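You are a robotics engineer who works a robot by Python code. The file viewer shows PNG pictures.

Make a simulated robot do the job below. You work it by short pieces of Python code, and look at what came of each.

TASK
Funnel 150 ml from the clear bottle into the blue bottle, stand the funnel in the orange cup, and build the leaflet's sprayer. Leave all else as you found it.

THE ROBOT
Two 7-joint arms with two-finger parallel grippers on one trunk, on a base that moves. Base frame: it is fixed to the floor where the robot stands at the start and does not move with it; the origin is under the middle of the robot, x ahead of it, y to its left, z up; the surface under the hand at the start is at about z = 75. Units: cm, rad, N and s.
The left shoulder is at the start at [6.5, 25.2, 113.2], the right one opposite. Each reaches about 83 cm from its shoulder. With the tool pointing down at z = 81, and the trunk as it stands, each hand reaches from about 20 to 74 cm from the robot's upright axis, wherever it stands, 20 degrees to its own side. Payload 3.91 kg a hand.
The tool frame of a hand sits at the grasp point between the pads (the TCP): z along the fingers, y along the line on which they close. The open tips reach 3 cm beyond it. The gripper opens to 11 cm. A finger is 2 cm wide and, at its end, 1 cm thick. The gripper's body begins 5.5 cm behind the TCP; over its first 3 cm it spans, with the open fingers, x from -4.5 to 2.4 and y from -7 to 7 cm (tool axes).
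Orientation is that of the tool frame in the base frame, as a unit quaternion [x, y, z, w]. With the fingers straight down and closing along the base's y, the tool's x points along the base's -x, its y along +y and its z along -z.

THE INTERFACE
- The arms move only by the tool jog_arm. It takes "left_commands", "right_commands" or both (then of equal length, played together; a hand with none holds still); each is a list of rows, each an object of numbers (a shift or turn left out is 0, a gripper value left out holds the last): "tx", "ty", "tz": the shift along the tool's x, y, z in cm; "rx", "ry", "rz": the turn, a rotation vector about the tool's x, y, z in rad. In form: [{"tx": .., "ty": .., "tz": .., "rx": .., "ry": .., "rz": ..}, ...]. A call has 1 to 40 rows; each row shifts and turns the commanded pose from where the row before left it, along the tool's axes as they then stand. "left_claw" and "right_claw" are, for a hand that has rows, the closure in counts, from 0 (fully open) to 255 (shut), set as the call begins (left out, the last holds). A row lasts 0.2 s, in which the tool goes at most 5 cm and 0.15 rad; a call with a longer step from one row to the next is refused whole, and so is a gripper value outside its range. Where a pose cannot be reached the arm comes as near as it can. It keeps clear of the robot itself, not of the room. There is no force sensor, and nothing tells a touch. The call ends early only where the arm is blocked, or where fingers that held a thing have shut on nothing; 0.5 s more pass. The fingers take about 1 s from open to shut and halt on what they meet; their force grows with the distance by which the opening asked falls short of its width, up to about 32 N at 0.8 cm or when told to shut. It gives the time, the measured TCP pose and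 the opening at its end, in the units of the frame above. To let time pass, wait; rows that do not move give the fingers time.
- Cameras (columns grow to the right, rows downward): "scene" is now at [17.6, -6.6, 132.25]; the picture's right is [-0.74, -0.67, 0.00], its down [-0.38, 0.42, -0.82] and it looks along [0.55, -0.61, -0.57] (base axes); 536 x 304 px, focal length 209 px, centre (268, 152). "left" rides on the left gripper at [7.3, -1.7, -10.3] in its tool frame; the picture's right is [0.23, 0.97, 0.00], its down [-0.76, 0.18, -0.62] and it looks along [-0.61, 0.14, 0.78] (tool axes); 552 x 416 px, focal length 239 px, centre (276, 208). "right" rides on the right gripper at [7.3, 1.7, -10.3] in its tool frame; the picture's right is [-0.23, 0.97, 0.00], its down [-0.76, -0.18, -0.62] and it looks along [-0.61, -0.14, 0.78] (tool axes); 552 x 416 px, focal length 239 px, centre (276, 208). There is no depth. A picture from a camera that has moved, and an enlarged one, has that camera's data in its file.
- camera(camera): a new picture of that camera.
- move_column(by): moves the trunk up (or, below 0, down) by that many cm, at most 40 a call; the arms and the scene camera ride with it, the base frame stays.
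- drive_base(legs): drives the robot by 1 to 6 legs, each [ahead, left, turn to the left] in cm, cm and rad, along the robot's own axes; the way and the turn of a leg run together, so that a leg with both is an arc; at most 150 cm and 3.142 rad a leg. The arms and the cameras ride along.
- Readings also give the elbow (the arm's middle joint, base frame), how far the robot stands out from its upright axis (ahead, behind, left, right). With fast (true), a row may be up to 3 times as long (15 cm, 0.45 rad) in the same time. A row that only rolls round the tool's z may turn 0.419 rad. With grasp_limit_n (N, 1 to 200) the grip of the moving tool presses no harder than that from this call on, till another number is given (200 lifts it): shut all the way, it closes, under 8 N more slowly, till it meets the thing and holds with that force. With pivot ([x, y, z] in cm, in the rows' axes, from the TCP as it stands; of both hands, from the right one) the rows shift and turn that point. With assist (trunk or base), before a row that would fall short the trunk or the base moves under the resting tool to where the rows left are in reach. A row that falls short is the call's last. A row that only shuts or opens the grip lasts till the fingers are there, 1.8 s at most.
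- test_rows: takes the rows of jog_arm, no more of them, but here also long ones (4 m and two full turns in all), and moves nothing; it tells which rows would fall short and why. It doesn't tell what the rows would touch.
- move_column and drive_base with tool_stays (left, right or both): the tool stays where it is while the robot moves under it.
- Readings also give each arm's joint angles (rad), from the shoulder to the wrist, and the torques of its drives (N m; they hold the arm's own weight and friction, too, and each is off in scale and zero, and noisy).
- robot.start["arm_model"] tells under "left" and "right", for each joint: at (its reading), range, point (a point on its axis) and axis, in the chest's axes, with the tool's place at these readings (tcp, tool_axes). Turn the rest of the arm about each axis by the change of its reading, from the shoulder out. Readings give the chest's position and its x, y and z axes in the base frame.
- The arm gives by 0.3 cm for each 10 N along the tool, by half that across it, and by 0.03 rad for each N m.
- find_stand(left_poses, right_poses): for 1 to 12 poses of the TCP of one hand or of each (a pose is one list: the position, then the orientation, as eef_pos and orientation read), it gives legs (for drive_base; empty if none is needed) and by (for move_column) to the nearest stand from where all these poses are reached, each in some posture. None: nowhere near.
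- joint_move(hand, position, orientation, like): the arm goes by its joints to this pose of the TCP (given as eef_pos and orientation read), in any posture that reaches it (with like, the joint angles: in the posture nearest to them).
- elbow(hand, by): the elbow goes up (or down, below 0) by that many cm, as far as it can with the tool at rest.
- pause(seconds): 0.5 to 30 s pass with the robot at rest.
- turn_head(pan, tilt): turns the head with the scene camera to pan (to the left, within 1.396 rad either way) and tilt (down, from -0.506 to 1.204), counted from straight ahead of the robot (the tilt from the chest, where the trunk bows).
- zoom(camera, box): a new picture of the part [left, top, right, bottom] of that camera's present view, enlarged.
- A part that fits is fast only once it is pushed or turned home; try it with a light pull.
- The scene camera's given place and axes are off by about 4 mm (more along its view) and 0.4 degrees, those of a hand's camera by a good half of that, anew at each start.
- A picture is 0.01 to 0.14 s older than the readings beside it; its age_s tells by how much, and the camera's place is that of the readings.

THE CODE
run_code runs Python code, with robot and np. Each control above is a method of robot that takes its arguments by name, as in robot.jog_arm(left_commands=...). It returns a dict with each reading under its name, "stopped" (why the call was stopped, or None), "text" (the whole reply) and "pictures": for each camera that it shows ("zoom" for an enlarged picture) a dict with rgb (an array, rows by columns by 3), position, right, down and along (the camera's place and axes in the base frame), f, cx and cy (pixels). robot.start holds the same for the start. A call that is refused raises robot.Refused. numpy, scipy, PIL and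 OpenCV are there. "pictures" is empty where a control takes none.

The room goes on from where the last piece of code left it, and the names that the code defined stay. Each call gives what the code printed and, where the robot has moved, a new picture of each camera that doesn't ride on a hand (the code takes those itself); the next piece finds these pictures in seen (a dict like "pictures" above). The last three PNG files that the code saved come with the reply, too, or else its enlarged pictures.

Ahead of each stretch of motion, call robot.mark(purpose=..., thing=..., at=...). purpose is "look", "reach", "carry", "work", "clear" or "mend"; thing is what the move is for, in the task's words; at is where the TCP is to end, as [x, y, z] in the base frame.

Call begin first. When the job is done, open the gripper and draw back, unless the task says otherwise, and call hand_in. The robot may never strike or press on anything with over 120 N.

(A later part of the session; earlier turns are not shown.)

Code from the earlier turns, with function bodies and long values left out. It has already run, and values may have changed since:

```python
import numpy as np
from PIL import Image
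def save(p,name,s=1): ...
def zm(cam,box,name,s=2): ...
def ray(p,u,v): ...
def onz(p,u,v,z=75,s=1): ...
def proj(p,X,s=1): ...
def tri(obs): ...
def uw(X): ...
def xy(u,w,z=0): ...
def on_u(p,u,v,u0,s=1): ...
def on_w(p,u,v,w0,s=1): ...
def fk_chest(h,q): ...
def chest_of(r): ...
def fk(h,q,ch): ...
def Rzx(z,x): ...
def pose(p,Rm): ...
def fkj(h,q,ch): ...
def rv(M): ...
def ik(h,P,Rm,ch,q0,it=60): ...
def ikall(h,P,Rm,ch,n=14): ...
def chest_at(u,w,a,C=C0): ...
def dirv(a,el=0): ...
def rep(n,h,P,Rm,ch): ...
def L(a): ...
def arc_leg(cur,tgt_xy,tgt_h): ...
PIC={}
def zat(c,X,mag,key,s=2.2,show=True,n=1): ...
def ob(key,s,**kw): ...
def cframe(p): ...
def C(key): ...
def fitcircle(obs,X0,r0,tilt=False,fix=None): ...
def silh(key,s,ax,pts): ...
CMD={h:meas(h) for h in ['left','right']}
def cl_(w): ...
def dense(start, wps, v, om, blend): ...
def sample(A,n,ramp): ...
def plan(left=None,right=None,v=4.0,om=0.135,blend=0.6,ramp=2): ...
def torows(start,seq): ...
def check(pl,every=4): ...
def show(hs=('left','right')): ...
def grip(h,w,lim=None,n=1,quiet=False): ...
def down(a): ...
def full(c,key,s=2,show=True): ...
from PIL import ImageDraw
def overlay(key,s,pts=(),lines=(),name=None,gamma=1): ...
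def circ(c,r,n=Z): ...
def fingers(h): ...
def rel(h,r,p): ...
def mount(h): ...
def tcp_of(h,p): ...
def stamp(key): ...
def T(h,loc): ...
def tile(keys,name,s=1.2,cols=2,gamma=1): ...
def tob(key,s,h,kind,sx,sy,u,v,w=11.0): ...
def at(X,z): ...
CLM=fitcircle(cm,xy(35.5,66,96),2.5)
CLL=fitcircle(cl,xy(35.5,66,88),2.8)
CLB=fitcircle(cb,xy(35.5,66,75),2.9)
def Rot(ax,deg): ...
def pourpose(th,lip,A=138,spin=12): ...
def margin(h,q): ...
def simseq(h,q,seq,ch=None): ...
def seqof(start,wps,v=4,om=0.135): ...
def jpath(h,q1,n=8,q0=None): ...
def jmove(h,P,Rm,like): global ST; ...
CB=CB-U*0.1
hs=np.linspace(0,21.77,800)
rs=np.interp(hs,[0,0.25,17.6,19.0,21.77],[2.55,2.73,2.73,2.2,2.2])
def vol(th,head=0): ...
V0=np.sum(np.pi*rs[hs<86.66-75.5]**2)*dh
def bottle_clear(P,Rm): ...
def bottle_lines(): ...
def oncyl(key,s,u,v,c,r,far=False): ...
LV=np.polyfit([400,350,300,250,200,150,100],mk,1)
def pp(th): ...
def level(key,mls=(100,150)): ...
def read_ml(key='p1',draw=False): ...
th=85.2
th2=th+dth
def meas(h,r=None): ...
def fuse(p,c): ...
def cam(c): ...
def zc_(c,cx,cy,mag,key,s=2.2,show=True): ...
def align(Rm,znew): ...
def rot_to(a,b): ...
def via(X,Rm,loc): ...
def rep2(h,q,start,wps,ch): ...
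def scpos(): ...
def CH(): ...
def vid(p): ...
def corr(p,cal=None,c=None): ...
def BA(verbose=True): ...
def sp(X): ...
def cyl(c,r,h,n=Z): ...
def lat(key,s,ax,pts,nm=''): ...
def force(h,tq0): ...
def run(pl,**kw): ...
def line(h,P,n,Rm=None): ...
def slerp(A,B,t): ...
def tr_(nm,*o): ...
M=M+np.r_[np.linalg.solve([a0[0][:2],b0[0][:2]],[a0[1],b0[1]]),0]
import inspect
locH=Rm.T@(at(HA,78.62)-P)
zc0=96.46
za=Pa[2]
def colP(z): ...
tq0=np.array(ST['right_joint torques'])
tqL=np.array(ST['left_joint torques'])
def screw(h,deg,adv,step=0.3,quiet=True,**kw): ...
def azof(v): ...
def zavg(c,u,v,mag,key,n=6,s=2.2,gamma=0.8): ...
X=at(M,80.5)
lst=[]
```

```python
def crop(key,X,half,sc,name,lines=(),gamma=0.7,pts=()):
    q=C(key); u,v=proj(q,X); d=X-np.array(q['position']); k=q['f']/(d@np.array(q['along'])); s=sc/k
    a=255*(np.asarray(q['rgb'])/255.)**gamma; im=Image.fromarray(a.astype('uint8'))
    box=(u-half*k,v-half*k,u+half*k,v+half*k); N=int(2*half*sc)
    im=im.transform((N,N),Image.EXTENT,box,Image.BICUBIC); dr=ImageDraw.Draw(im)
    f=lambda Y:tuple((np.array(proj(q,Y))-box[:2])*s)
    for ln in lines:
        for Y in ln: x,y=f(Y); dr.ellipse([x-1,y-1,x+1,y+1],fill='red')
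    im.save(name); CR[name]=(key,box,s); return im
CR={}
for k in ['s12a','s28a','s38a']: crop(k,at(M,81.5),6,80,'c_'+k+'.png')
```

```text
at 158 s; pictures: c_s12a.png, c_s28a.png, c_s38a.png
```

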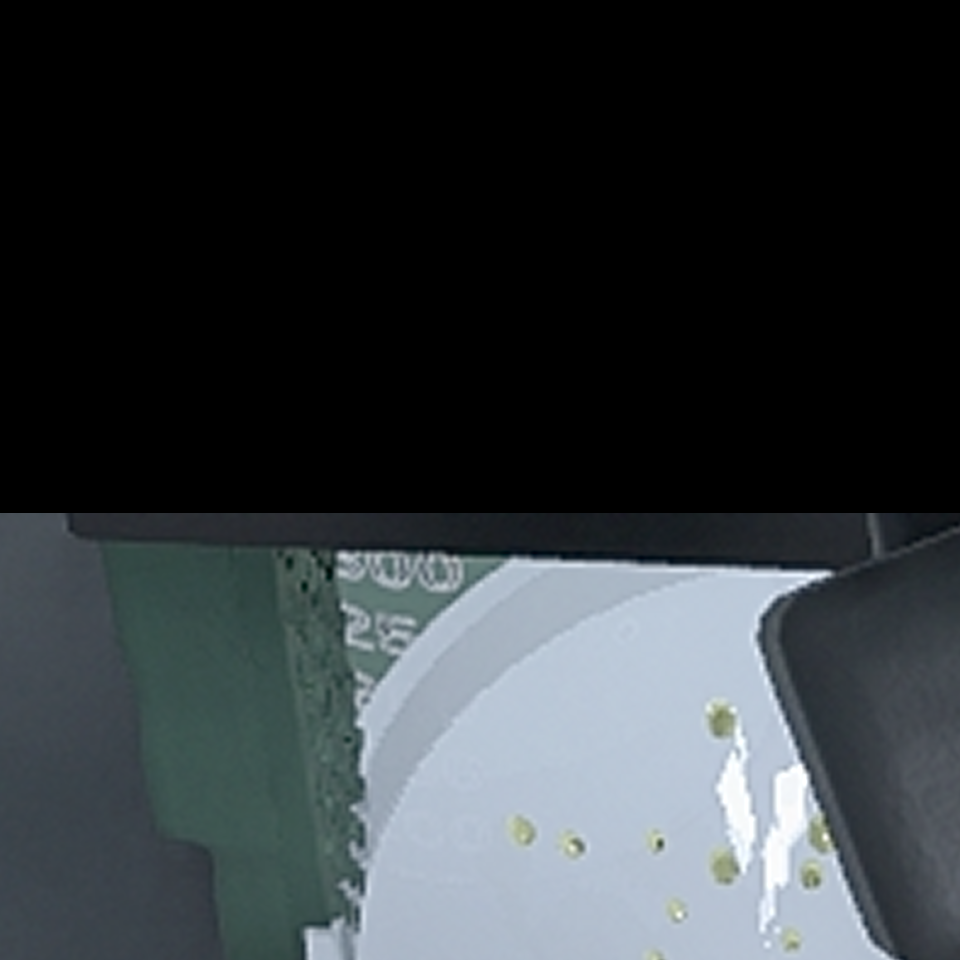

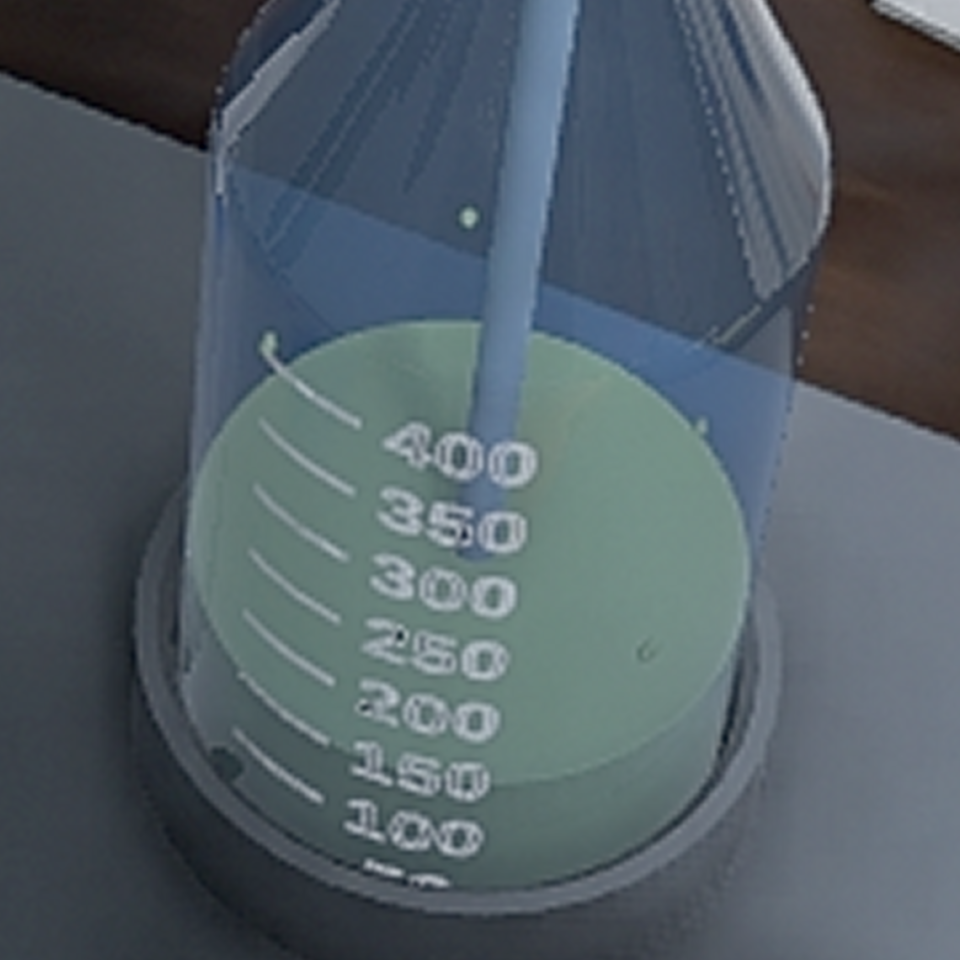

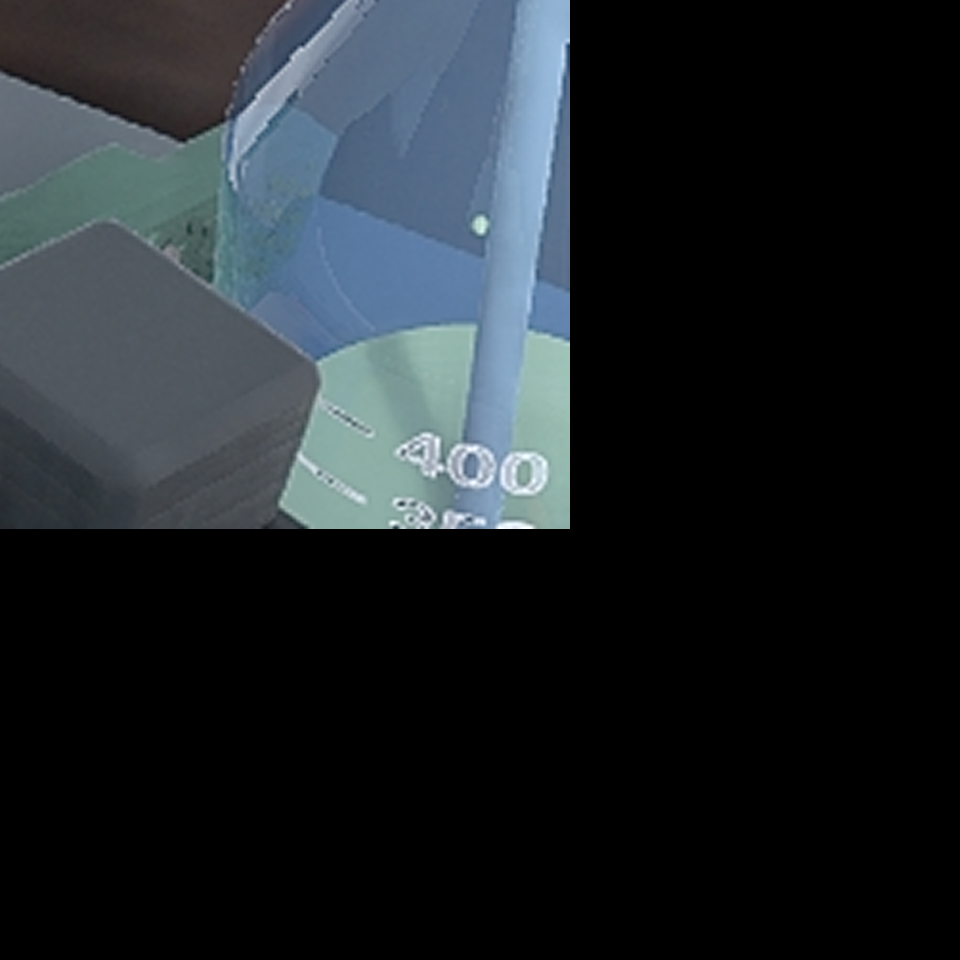

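```python
for k in ['p1','s9a','l9a']: crop(k,at(M,81.5),6,80,'c_'+k+'.png')
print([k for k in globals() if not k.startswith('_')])
```

```text
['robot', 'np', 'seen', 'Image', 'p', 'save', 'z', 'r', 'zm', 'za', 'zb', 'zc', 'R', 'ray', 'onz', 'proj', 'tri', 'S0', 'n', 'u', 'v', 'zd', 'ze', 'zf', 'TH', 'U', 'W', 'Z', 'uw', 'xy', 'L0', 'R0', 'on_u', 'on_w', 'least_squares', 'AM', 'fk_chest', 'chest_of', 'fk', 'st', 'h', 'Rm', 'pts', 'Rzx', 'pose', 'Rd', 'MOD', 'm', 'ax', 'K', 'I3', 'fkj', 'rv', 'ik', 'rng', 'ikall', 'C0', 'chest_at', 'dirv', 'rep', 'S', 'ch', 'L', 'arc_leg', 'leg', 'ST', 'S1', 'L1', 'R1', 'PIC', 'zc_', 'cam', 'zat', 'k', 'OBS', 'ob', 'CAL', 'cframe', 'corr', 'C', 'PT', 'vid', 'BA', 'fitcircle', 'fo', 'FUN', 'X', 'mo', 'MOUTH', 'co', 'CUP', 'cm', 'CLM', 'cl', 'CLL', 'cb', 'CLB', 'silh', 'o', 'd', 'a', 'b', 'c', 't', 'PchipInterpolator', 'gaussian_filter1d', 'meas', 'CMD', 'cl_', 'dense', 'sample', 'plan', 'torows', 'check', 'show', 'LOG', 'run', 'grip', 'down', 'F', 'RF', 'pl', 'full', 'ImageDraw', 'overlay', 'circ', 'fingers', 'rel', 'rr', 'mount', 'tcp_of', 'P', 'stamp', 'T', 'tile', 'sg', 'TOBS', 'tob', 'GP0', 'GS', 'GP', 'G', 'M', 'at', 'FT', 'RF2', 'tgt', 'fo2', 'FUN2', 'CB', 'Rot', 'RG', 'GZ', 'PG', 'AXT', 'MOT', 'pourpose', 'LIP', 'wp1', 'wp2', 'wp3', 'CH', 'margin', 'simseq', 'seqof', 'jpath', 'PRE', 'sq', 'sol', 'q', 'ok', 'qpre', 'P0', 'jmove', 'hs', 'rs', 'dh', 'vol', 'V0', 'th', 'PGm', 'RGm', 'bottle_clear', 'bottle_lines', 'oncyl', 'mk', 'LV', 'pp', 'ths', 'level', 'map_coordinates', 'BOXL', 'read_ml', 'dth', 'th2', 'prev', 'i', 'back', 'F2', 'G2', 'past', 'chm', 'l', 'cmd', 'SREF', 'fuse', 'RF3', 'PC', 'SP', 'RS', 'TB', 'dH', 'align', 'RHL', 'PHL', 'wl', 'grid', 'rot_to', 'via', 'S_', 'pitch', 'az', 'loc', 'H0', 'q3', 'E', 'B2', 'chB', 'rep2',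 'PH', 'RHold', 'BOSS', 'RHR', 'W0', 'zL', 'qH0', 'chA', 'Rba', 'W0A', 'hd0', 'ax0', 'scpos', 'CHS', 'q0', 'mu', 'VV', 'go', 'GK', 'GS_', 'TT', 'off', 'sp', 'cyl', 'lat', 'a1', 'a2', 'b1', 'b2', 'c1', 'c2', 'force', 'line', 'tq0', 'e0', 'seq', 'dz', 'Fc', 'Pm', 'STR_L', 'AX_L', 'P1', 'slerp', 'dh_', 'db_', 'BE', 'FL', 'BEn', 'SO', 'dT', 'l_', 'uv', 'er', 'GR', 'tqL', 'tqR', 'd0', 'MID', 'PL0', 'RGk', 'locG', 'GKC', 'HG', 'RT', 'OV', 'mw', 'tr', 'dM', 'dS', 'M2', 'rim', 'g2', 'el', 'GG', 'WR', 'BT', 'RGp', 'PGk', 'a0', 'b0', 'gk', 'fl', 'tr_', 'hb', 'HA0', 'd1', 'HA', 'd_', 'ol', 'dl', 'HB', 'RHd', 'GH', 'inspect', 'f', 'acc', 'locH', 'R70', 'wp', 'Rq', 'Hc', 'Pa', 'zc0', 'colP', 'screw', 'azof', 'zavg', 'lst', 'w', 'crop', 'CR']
at 158 s; pictures: c_p1.png, c_s9a.png, c_l9a.png
```

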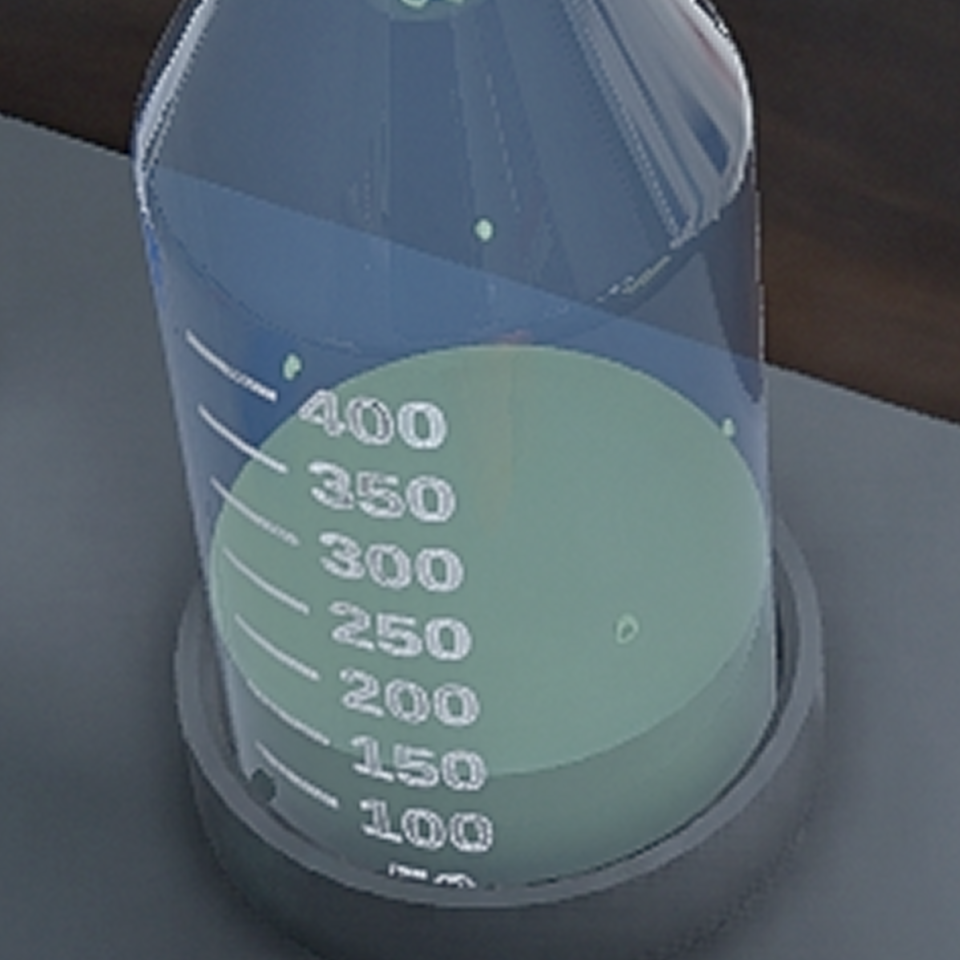

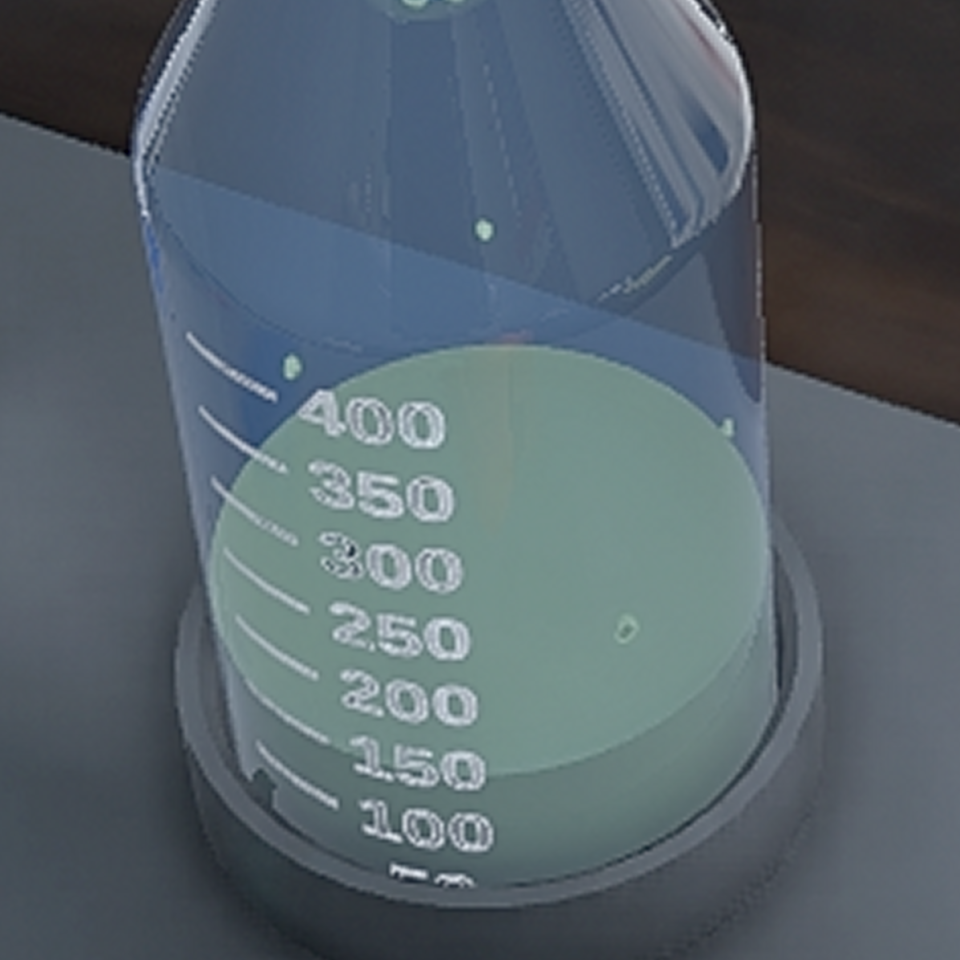

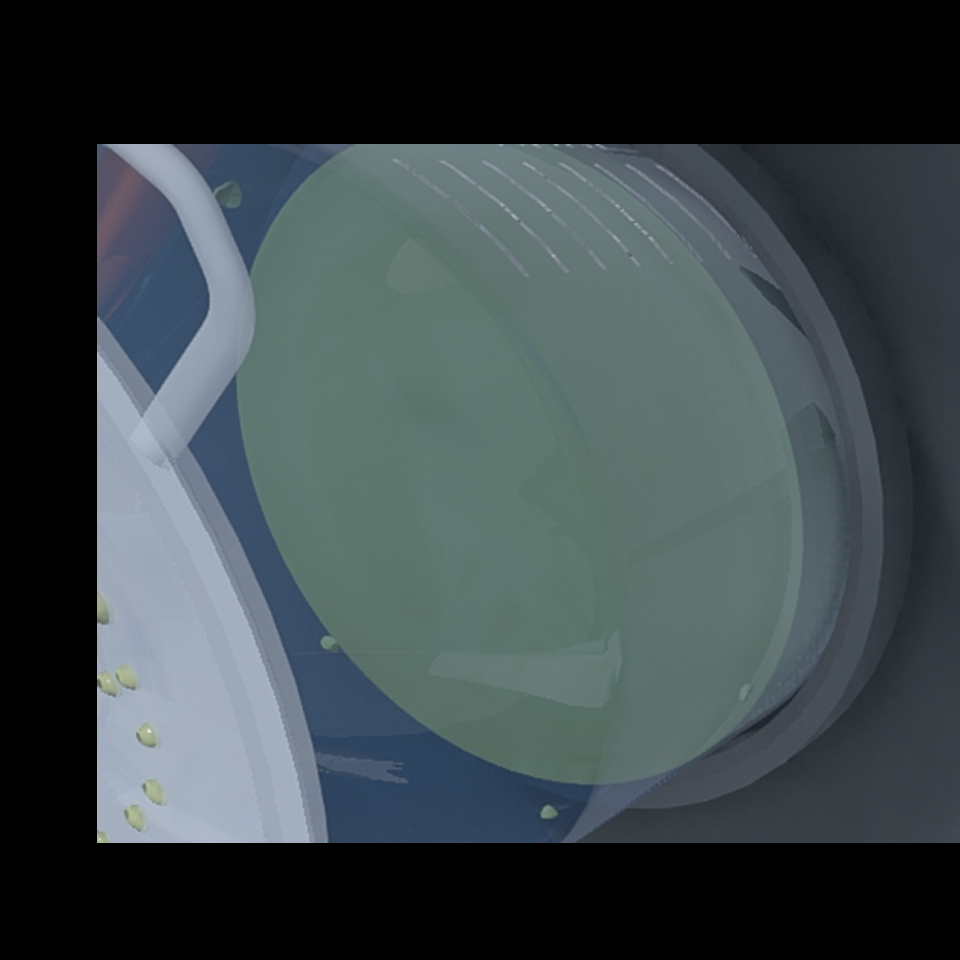

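```python
ims=[crop(k,at(M,81.0),5,60,'tmp.png') for k in ['L15','r26a','s34a','L34','r34a','s35a']]
im=Image.new('RGB',(1800,1200))
for i,a in enumerate(ims): im.paste(a,(600*(i%3),600*(i//3)))
im.save('tile.png')
overlay('l37a',2.2,gamma=0.8)
print(uw(CB) if len(CB)==3 else CB,hs,rs,V0,LV)
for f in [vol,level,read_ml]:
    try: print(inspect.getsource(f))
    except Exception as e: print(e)
for k in ['p0','p1','s9a','l9a','l11a','S14','L15','r26a','s28a','s34a','s35a','l37a','lv','l2','l3']: print(k,{a:b for a,b in PIC[k].items() if a in ('t','time_s','age_s')},list(PIC[k].keys()))
```

```text
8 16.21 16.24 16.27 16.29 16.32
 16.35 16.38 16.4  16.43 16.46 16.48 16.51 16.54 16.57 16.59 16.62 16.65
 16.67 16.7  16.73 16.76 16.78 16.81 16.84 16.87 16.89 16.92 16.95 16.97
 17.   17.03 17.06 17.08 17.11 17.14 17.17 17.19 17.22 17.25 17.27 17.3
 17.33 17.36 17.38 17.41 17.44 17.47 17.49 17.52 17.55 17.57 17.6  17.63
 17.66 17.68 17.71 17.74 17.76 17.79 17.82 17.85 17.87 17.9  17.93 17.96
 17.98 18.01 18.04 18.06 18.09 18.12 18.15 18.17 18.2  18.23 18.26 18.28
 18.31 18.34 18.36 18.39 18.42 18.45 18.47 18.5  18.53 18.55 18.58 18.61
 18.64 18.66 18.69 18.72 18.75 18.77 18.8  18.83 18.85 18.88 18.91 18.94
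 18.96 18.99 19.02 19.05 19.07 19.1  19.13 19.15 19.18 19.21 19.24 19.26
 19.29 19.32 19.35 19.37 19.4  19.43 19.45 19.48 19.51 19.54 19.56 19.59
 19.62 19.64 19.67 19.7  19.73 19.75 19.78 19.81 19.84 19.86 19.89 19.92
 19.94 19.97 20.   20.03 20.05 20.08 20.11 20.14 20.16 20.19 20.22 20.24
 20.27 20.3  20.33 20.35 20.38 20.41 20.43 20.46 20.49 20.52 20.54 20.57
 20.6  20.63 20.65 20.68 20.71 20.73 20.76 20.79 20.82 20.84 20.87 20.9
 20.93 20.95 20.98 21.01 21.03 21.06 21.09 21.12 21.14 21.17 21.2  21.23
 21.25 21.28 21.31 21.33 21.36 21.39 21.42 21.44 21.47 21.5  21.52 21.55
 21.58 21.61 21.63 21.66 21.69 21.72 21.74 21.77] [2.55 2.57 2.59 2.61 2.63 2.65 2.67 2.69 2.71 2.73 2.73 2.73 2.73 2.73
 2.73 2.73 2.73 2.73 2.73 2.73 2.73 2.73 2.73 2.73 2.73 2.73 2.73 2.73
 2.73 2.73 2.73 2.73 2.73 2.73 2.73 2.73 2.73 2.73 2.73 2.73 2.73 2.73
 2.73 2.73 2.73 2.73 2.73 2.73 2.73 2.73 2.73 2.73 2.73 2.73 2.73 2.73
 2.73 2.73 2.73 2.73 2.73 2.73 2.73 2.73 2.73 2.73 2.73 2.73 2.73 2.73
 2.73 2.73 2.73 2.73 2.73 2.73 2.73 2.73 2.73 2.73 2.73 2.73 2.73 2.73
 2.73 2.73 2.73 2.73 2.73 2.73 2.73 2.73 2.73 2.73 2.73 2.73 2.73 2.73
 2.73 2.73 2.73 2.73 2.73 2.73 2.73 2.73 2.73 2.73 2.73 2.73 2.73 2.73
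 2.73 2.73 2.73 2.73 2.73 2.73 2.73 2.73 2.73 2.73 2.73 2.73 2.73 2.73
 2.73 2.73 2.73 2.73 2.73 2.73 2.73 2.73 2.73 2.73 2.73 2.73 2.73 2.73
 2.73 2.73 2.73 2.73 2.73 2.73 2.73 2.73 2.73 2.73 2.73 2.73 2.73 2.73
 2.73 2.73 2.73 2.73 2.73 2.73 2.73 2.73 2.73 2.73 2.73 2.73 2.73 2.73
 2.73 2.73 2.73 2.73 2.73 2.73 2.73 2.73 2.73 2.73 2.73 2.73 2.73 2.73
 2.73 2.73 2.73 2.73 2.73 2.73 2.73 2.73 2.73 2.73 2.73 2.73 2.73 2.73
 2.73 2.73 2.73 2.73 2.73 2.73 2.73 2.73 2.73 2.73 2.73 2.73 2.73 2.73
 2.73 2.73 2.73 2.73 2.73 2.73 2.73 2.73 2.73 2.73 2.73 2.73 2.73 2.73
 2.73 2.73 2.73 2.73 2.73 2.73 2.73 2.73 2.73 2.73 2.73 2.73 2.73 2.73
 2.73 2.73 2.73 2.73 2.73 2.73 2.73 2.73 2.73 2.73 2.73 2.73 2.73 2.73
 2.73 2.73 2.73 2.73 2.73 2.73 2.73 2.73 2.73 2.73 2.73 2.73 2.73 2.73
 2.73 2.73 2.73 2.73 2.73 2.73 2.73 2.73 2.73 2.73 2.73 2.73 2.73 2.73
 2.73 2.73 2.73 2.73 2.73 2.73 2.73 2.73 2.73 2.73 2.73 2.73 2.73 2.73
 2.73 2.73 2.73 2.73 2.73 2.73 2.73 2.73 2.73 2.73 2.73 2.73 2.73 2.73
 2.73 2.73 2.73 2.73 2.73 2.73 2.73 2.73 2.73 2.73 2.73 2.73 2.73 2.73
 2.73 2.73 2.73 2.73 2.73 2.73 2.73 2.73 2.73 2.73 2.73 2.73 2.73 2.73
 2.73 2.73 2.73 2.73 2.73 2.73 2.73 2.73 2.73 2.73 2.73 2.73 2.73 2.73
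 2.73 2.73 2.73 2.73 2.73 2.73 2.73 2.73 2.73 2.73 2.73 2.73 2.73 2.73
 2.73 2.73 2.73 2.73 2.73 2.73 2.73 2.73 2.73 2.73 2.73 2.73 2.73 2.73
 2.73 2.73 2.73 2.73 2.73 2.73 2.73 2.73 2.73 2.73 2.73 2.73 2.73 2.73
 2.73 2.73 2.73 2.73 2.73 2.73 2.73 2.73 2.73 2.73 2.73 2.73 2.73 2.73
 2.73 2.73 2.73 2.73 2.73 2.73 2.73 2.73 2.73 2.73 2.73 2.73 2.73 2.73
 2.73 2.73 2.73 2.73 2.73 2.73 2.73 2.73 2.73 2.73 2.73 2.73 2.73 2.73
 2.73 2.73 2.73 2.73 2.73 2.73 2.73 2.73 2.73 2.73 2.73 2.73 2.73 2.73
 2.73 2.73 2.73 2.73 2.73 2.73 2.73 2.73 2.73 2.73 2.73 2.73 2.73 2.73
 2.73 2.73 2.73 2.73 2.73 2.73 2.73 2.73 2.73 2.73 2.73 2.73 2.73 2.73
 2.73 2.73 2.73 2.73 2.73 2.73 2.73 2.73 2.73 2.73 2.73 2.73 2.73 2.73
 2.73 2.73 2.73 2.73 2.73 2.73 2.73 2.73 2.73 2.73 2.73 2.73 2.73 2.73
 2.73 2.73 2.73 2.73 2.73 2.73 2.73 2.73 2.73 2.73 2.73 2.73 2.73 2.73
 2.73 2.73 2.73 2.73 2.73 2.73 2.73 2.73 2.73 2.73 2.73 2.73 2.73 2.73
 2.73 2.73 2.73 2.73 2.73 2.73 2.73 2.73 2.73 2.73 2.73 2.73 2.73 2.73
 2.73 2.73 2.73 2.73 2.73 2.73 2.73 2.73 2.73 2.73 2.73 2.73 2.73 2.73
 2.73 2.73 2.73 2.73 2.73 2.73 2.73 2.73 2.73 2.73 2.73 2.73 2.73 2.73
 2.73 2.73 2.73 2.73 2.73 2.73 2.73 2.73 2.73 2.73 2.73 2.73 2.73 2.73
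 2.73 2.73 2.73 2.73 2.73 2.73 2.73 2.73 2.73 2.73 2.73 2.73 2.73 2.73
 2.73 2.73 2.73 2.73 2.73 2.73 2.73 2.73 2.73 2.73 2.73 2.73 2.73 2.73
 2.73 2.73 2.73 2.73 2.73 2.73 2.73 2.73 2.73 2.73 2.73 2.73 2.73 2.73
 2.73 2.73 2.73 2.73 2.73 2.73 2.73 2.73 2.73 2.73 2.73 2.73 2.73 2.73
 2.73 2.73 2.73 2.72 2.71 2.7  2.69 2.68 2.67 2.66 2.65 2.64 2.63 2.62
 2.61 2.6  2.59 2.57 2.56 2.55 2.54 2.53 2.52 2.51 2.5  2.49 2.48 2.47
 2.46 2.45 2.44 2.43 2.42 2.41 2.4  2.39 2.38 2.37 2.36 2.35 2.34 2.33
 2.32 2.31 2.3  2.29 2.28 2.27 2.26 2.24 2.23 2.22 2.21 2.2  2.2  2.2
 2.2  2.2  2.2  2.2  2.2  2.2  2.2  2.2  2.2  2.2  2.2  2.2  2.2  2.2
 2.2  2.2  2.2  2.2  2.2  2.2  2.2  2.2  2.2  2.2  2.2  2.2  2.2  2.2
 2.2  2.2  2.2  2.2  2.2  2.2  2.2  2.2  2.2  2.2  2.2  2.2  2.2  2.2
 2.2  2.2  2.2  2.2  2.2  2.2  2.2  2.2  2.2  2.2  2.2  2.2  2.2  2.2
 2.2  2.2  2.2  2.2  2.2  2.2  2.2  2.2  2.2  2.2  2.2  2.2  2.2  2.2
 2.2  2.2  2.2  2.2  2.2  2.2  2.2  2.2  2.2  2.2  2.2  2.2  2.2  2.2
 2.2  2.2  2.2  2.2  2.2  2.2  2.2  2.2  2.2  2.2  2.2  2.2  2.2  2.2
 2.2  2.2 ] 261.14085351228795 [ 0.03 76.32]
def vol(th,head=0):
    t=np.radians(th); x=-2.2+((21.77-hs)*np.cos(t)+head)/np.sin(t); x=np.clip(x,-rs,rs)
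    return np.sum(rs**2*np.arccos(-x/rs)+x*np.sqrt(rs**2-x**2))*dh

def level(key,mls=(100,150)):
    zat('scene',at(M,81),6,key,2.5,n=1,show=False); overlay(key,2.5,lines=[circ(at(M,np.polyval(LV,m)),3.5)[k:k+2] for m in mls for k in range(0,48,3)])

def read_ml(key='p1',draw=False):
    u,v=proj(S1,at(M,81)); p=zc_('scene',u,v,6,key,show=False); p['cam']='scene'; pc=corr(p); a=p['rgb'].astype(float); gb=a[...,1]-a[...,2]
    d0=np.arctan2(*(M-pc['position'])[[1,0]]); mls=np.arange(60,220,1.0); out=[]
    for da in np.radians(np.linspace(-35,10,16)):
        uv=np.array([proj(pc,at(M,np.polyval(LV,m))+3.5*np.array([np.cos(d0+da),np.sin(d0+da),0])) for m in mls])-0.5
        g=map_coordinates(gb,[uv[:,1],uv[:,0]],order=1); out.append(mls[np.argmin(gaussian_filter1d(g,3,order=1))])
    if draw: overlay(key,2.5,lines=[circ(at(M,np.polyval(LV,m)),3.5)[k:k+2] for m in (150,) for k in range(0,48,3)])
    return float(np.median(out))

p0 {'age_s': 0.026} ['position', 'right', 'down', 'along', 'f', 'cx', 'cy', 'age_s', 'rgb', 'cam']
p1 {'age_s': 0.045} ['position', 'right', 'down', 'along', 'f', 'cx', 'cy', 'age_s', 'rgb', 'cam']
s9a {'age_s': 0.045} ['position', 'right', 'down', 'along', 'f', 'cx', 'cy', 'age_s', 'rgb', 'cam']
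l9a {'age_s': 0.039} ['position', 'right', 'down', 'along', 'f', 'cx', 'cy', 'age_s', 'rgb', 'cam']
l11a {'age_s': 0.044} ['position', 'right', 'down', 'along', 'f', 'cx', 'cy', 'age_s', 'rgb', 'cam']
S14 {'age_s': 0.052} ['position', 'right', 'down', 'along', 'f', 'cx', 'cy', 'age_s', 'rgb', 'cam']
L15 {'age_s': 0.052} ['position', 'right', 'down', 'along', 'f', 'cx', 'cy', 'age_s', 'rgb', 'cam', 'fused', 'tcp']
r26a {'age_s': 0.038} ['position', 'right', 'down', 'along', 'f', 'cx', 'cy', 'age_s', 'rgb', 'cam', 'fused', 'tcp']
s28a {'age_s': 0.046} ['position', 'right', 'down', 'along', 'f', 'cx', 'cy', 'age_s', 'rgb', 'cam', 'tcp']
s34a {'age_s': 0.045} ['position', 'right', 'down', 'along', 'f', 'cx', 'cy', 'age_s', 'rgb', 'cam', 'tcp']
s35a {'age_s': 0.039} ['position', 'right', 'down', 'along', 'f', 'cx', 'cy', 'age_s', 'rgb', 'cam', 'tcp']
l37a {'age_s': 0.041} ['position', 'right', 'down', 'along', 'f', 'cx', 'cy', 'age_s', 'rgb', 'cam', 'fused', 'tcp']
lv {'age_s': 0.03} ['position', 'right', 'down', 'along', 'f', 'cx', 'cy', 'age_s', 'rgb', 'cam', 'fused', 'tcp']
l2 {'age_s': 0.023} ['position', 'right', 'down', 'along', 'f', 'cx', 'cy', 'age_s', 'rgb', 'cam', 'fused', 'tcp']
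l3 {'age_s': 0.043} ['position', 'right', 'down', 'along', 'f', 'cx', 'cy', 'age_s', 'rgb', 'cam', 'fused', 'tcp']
at 158 s; pictures: tmp.png, tile.png, l37a.png
```

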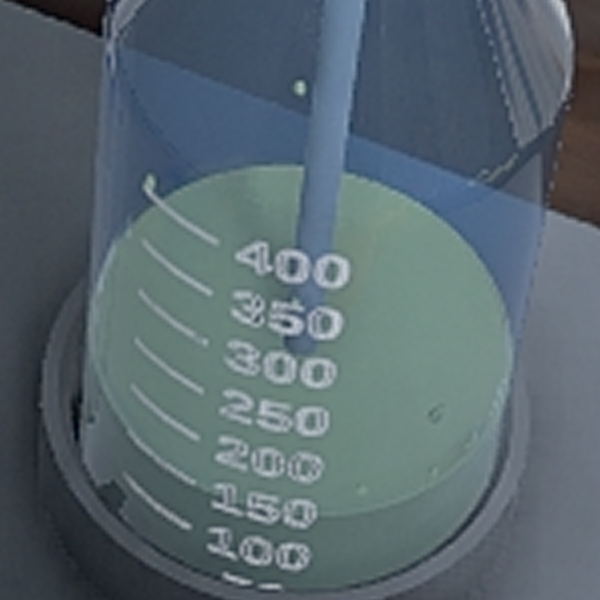

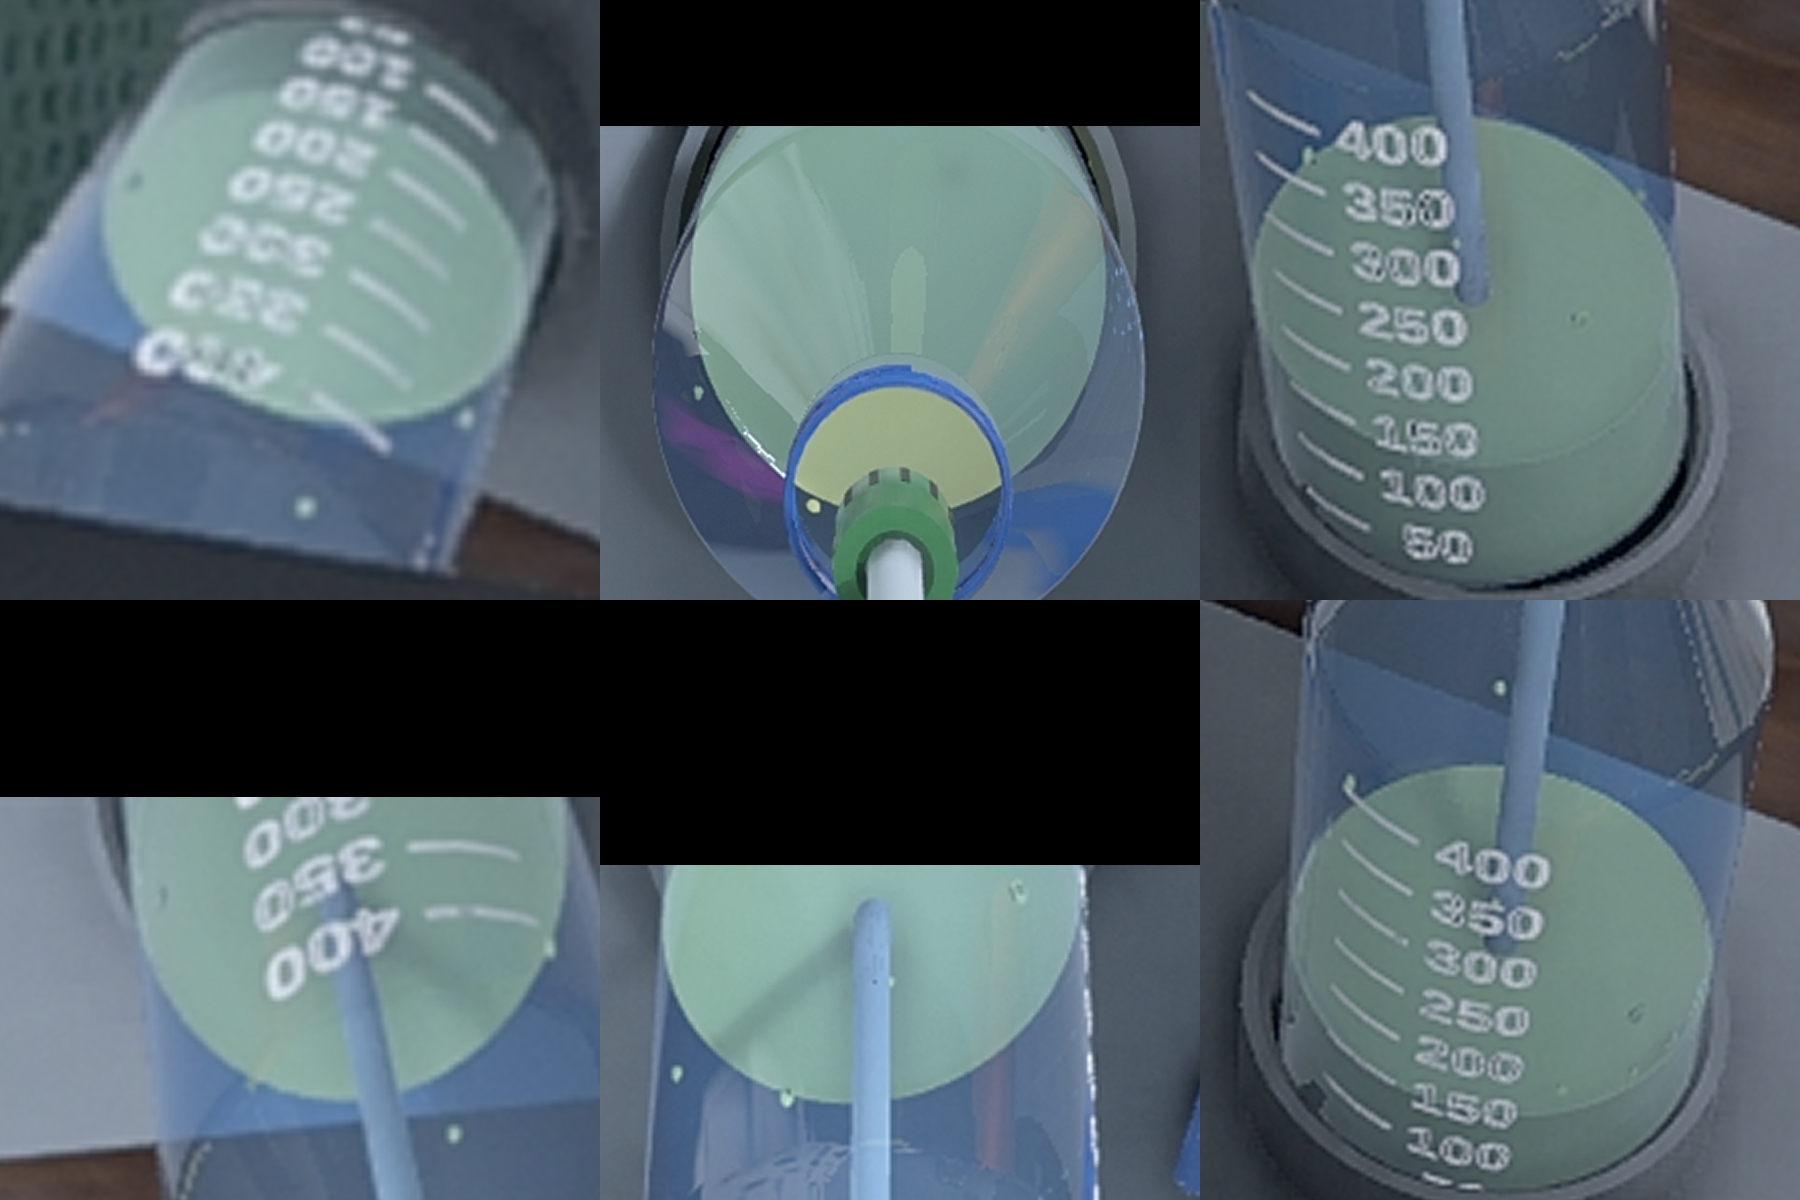

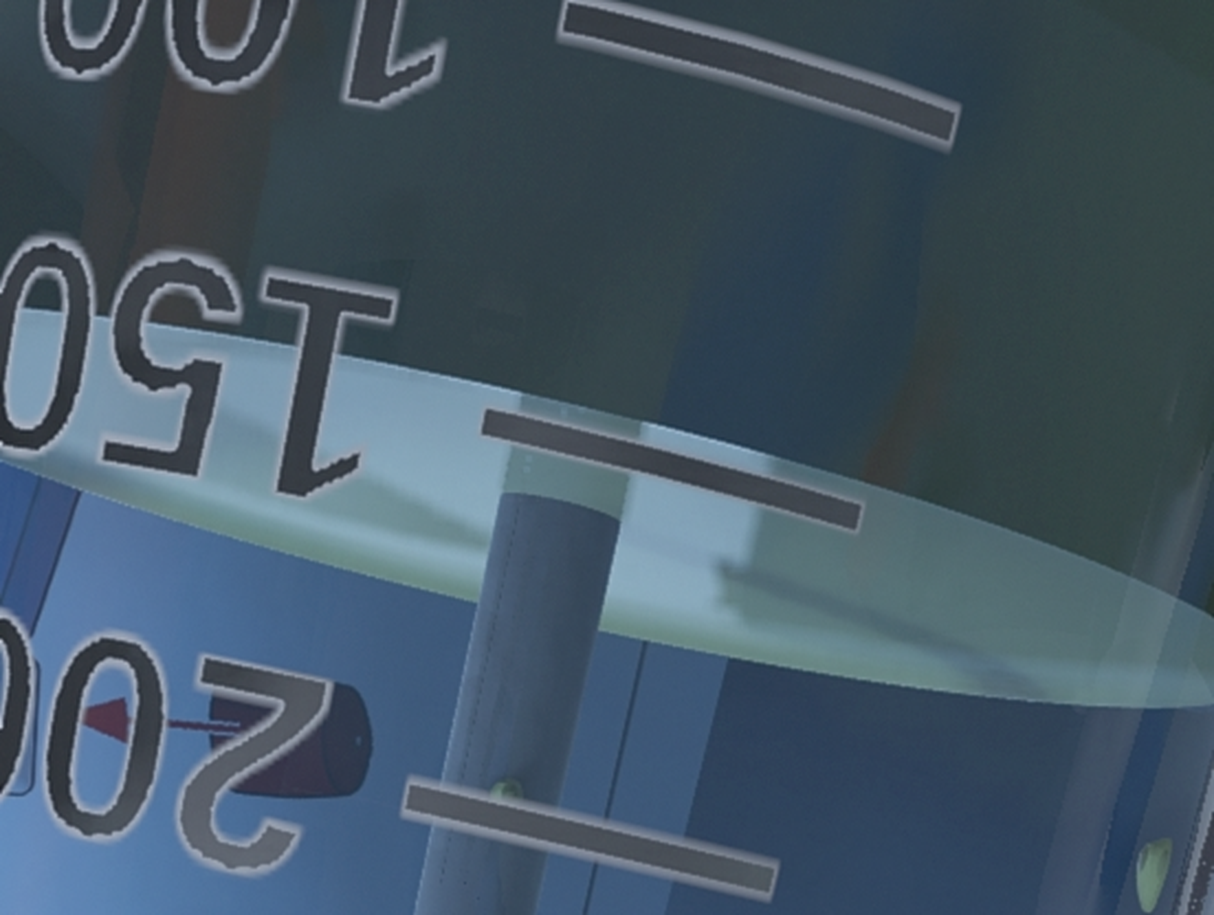

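```python
np.set_printoptions(threshold=50)
print('CB',uw(CB),'CLL',CLL,'CLB',CLB,'CLM',CLM,'LV %.5f %.3f'%tuple(LV),'th',th,th2)
X=at(CB,83)
for k,p in PIC.items():
    try:
        q=C(k)
        u,v=proj(q,X); h,w=q['rgb'].shape[:2]; d=X-np.array(q['position']); z=d@np.array(q['along'])
        if z>0 and 0<u<w and 0<v<h: print(k,p.get('cam'),'px/cm %.1f'%(q['f']/z),'from',uw(np.array(q['position'])).round(),'elev %.0f'%np.degrees(np.arcsin(-d[2]/np.linalg.norm(d))))
    except Exception as e: print(k,'err',e)
for c in ['scene','left','right']:
    p=full(c,'now_'+c,show=False); d=X-np.array(p['position']); print(c,proj(p,X),d@np.array(p['along']))
save(PIC['now_right'],'now_right.png',2)
```

```text
CB [35.34 64.7  86.5 ] CLL (array([ 21.13, -70.73,  86.72]), np.float64(2.739648314993847), array([0., 0., 1.])) CLB (array([ 21.15, -70.62,  75.52]), np.float64(2.6921525480439774), array([0., 0., 1.])) CLM (array([ 21.13, -70.68,  97.27]), np.float64(2.3954528854296973), array([0., 0., 1.])) LV 0.02579 76.322 th 85.2 86.00952380952381
zb scene px/cm 8.1 from [ 19.   3. 132.] elev 38
zd scene px/cm 11.6 from [ 19.   3. 132.] elev 38
ze scene px/cm 7.7 from [ 19.   3. 132.] elev 38
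S0 scene px/cm 3.0 from [ 19.   3. 132.] elev 38
S1 scene px/cm 3.5 from [ 72.   9. 130.] elev 35
R1 right px/cm 4.2 from [ 32.  20. 120.] elev 40
L1 left px/cm 5.6 from [ 66.  26. 117.] elev 35
R0 right px/cm 7.9 from [ 34.  32. 120.] elev 49
s1g scene px/cm 12.6 from [ 72.   9. 130.] elev 35
s4c err 'cam'
s4d err 'cam'
s4e err 'cam'
R6 right px/cm 11.2 from [38. 41. 87.] elev 10
s6a scene px/cm 10.5 from [ 72.   9. 130.] elev 35
s7a scene px/cm 12.6 from [ 72.   9. 130.] elev 35
s10a scene px/cm 12.6 from [ 72.   9. 130.] elev 35
s11a scene px/cm 12.6 from [ 72.   9. 130.] elev 35
S14 scene px/cm 3.3 from [ 68.   7. 128.] elev 34
L34 left px/cm 4.9 from [ 97.  33. 103.] elev 16
scene [537.97 209.54] 53.03764992742328
left [-29.42  81.9 ] 41.10891784475033
right [293.22 341.04] 65.59326159476507
at 158 s; pictures: now_right.png
```

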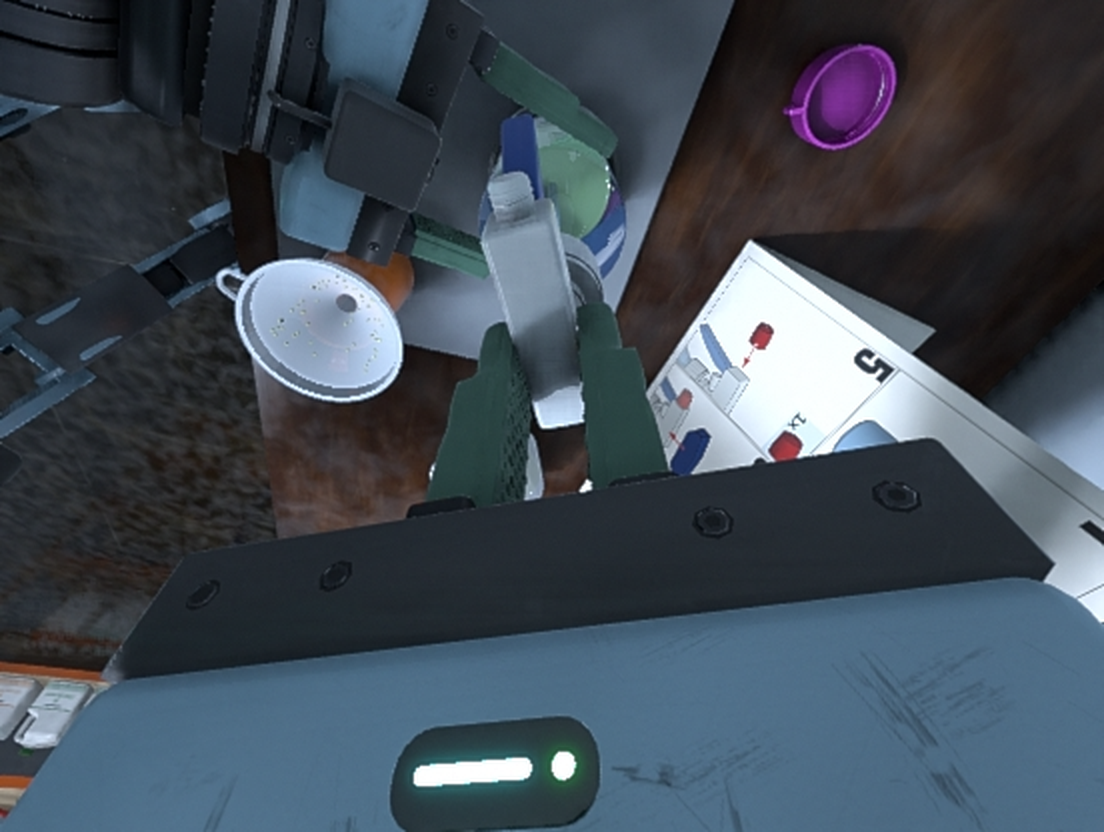

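```python
zavg('scene',520,215,6,'cbn',s=2.5)
ims=[crop(k,at(CB,82.0),8,55,'tmp.png') for k in ['s1g','s11a','zd','R6']]
im=Image.new('RGB',(1760,1760))
for i,a in enumerate(ims): im.paste(a,(880*(i%2),880*(i//2)))
import os; os.remove('tmp.png')
im.save('tile.png')
```

```text
at 158 s; pictures: cbn.png, tile.png
```

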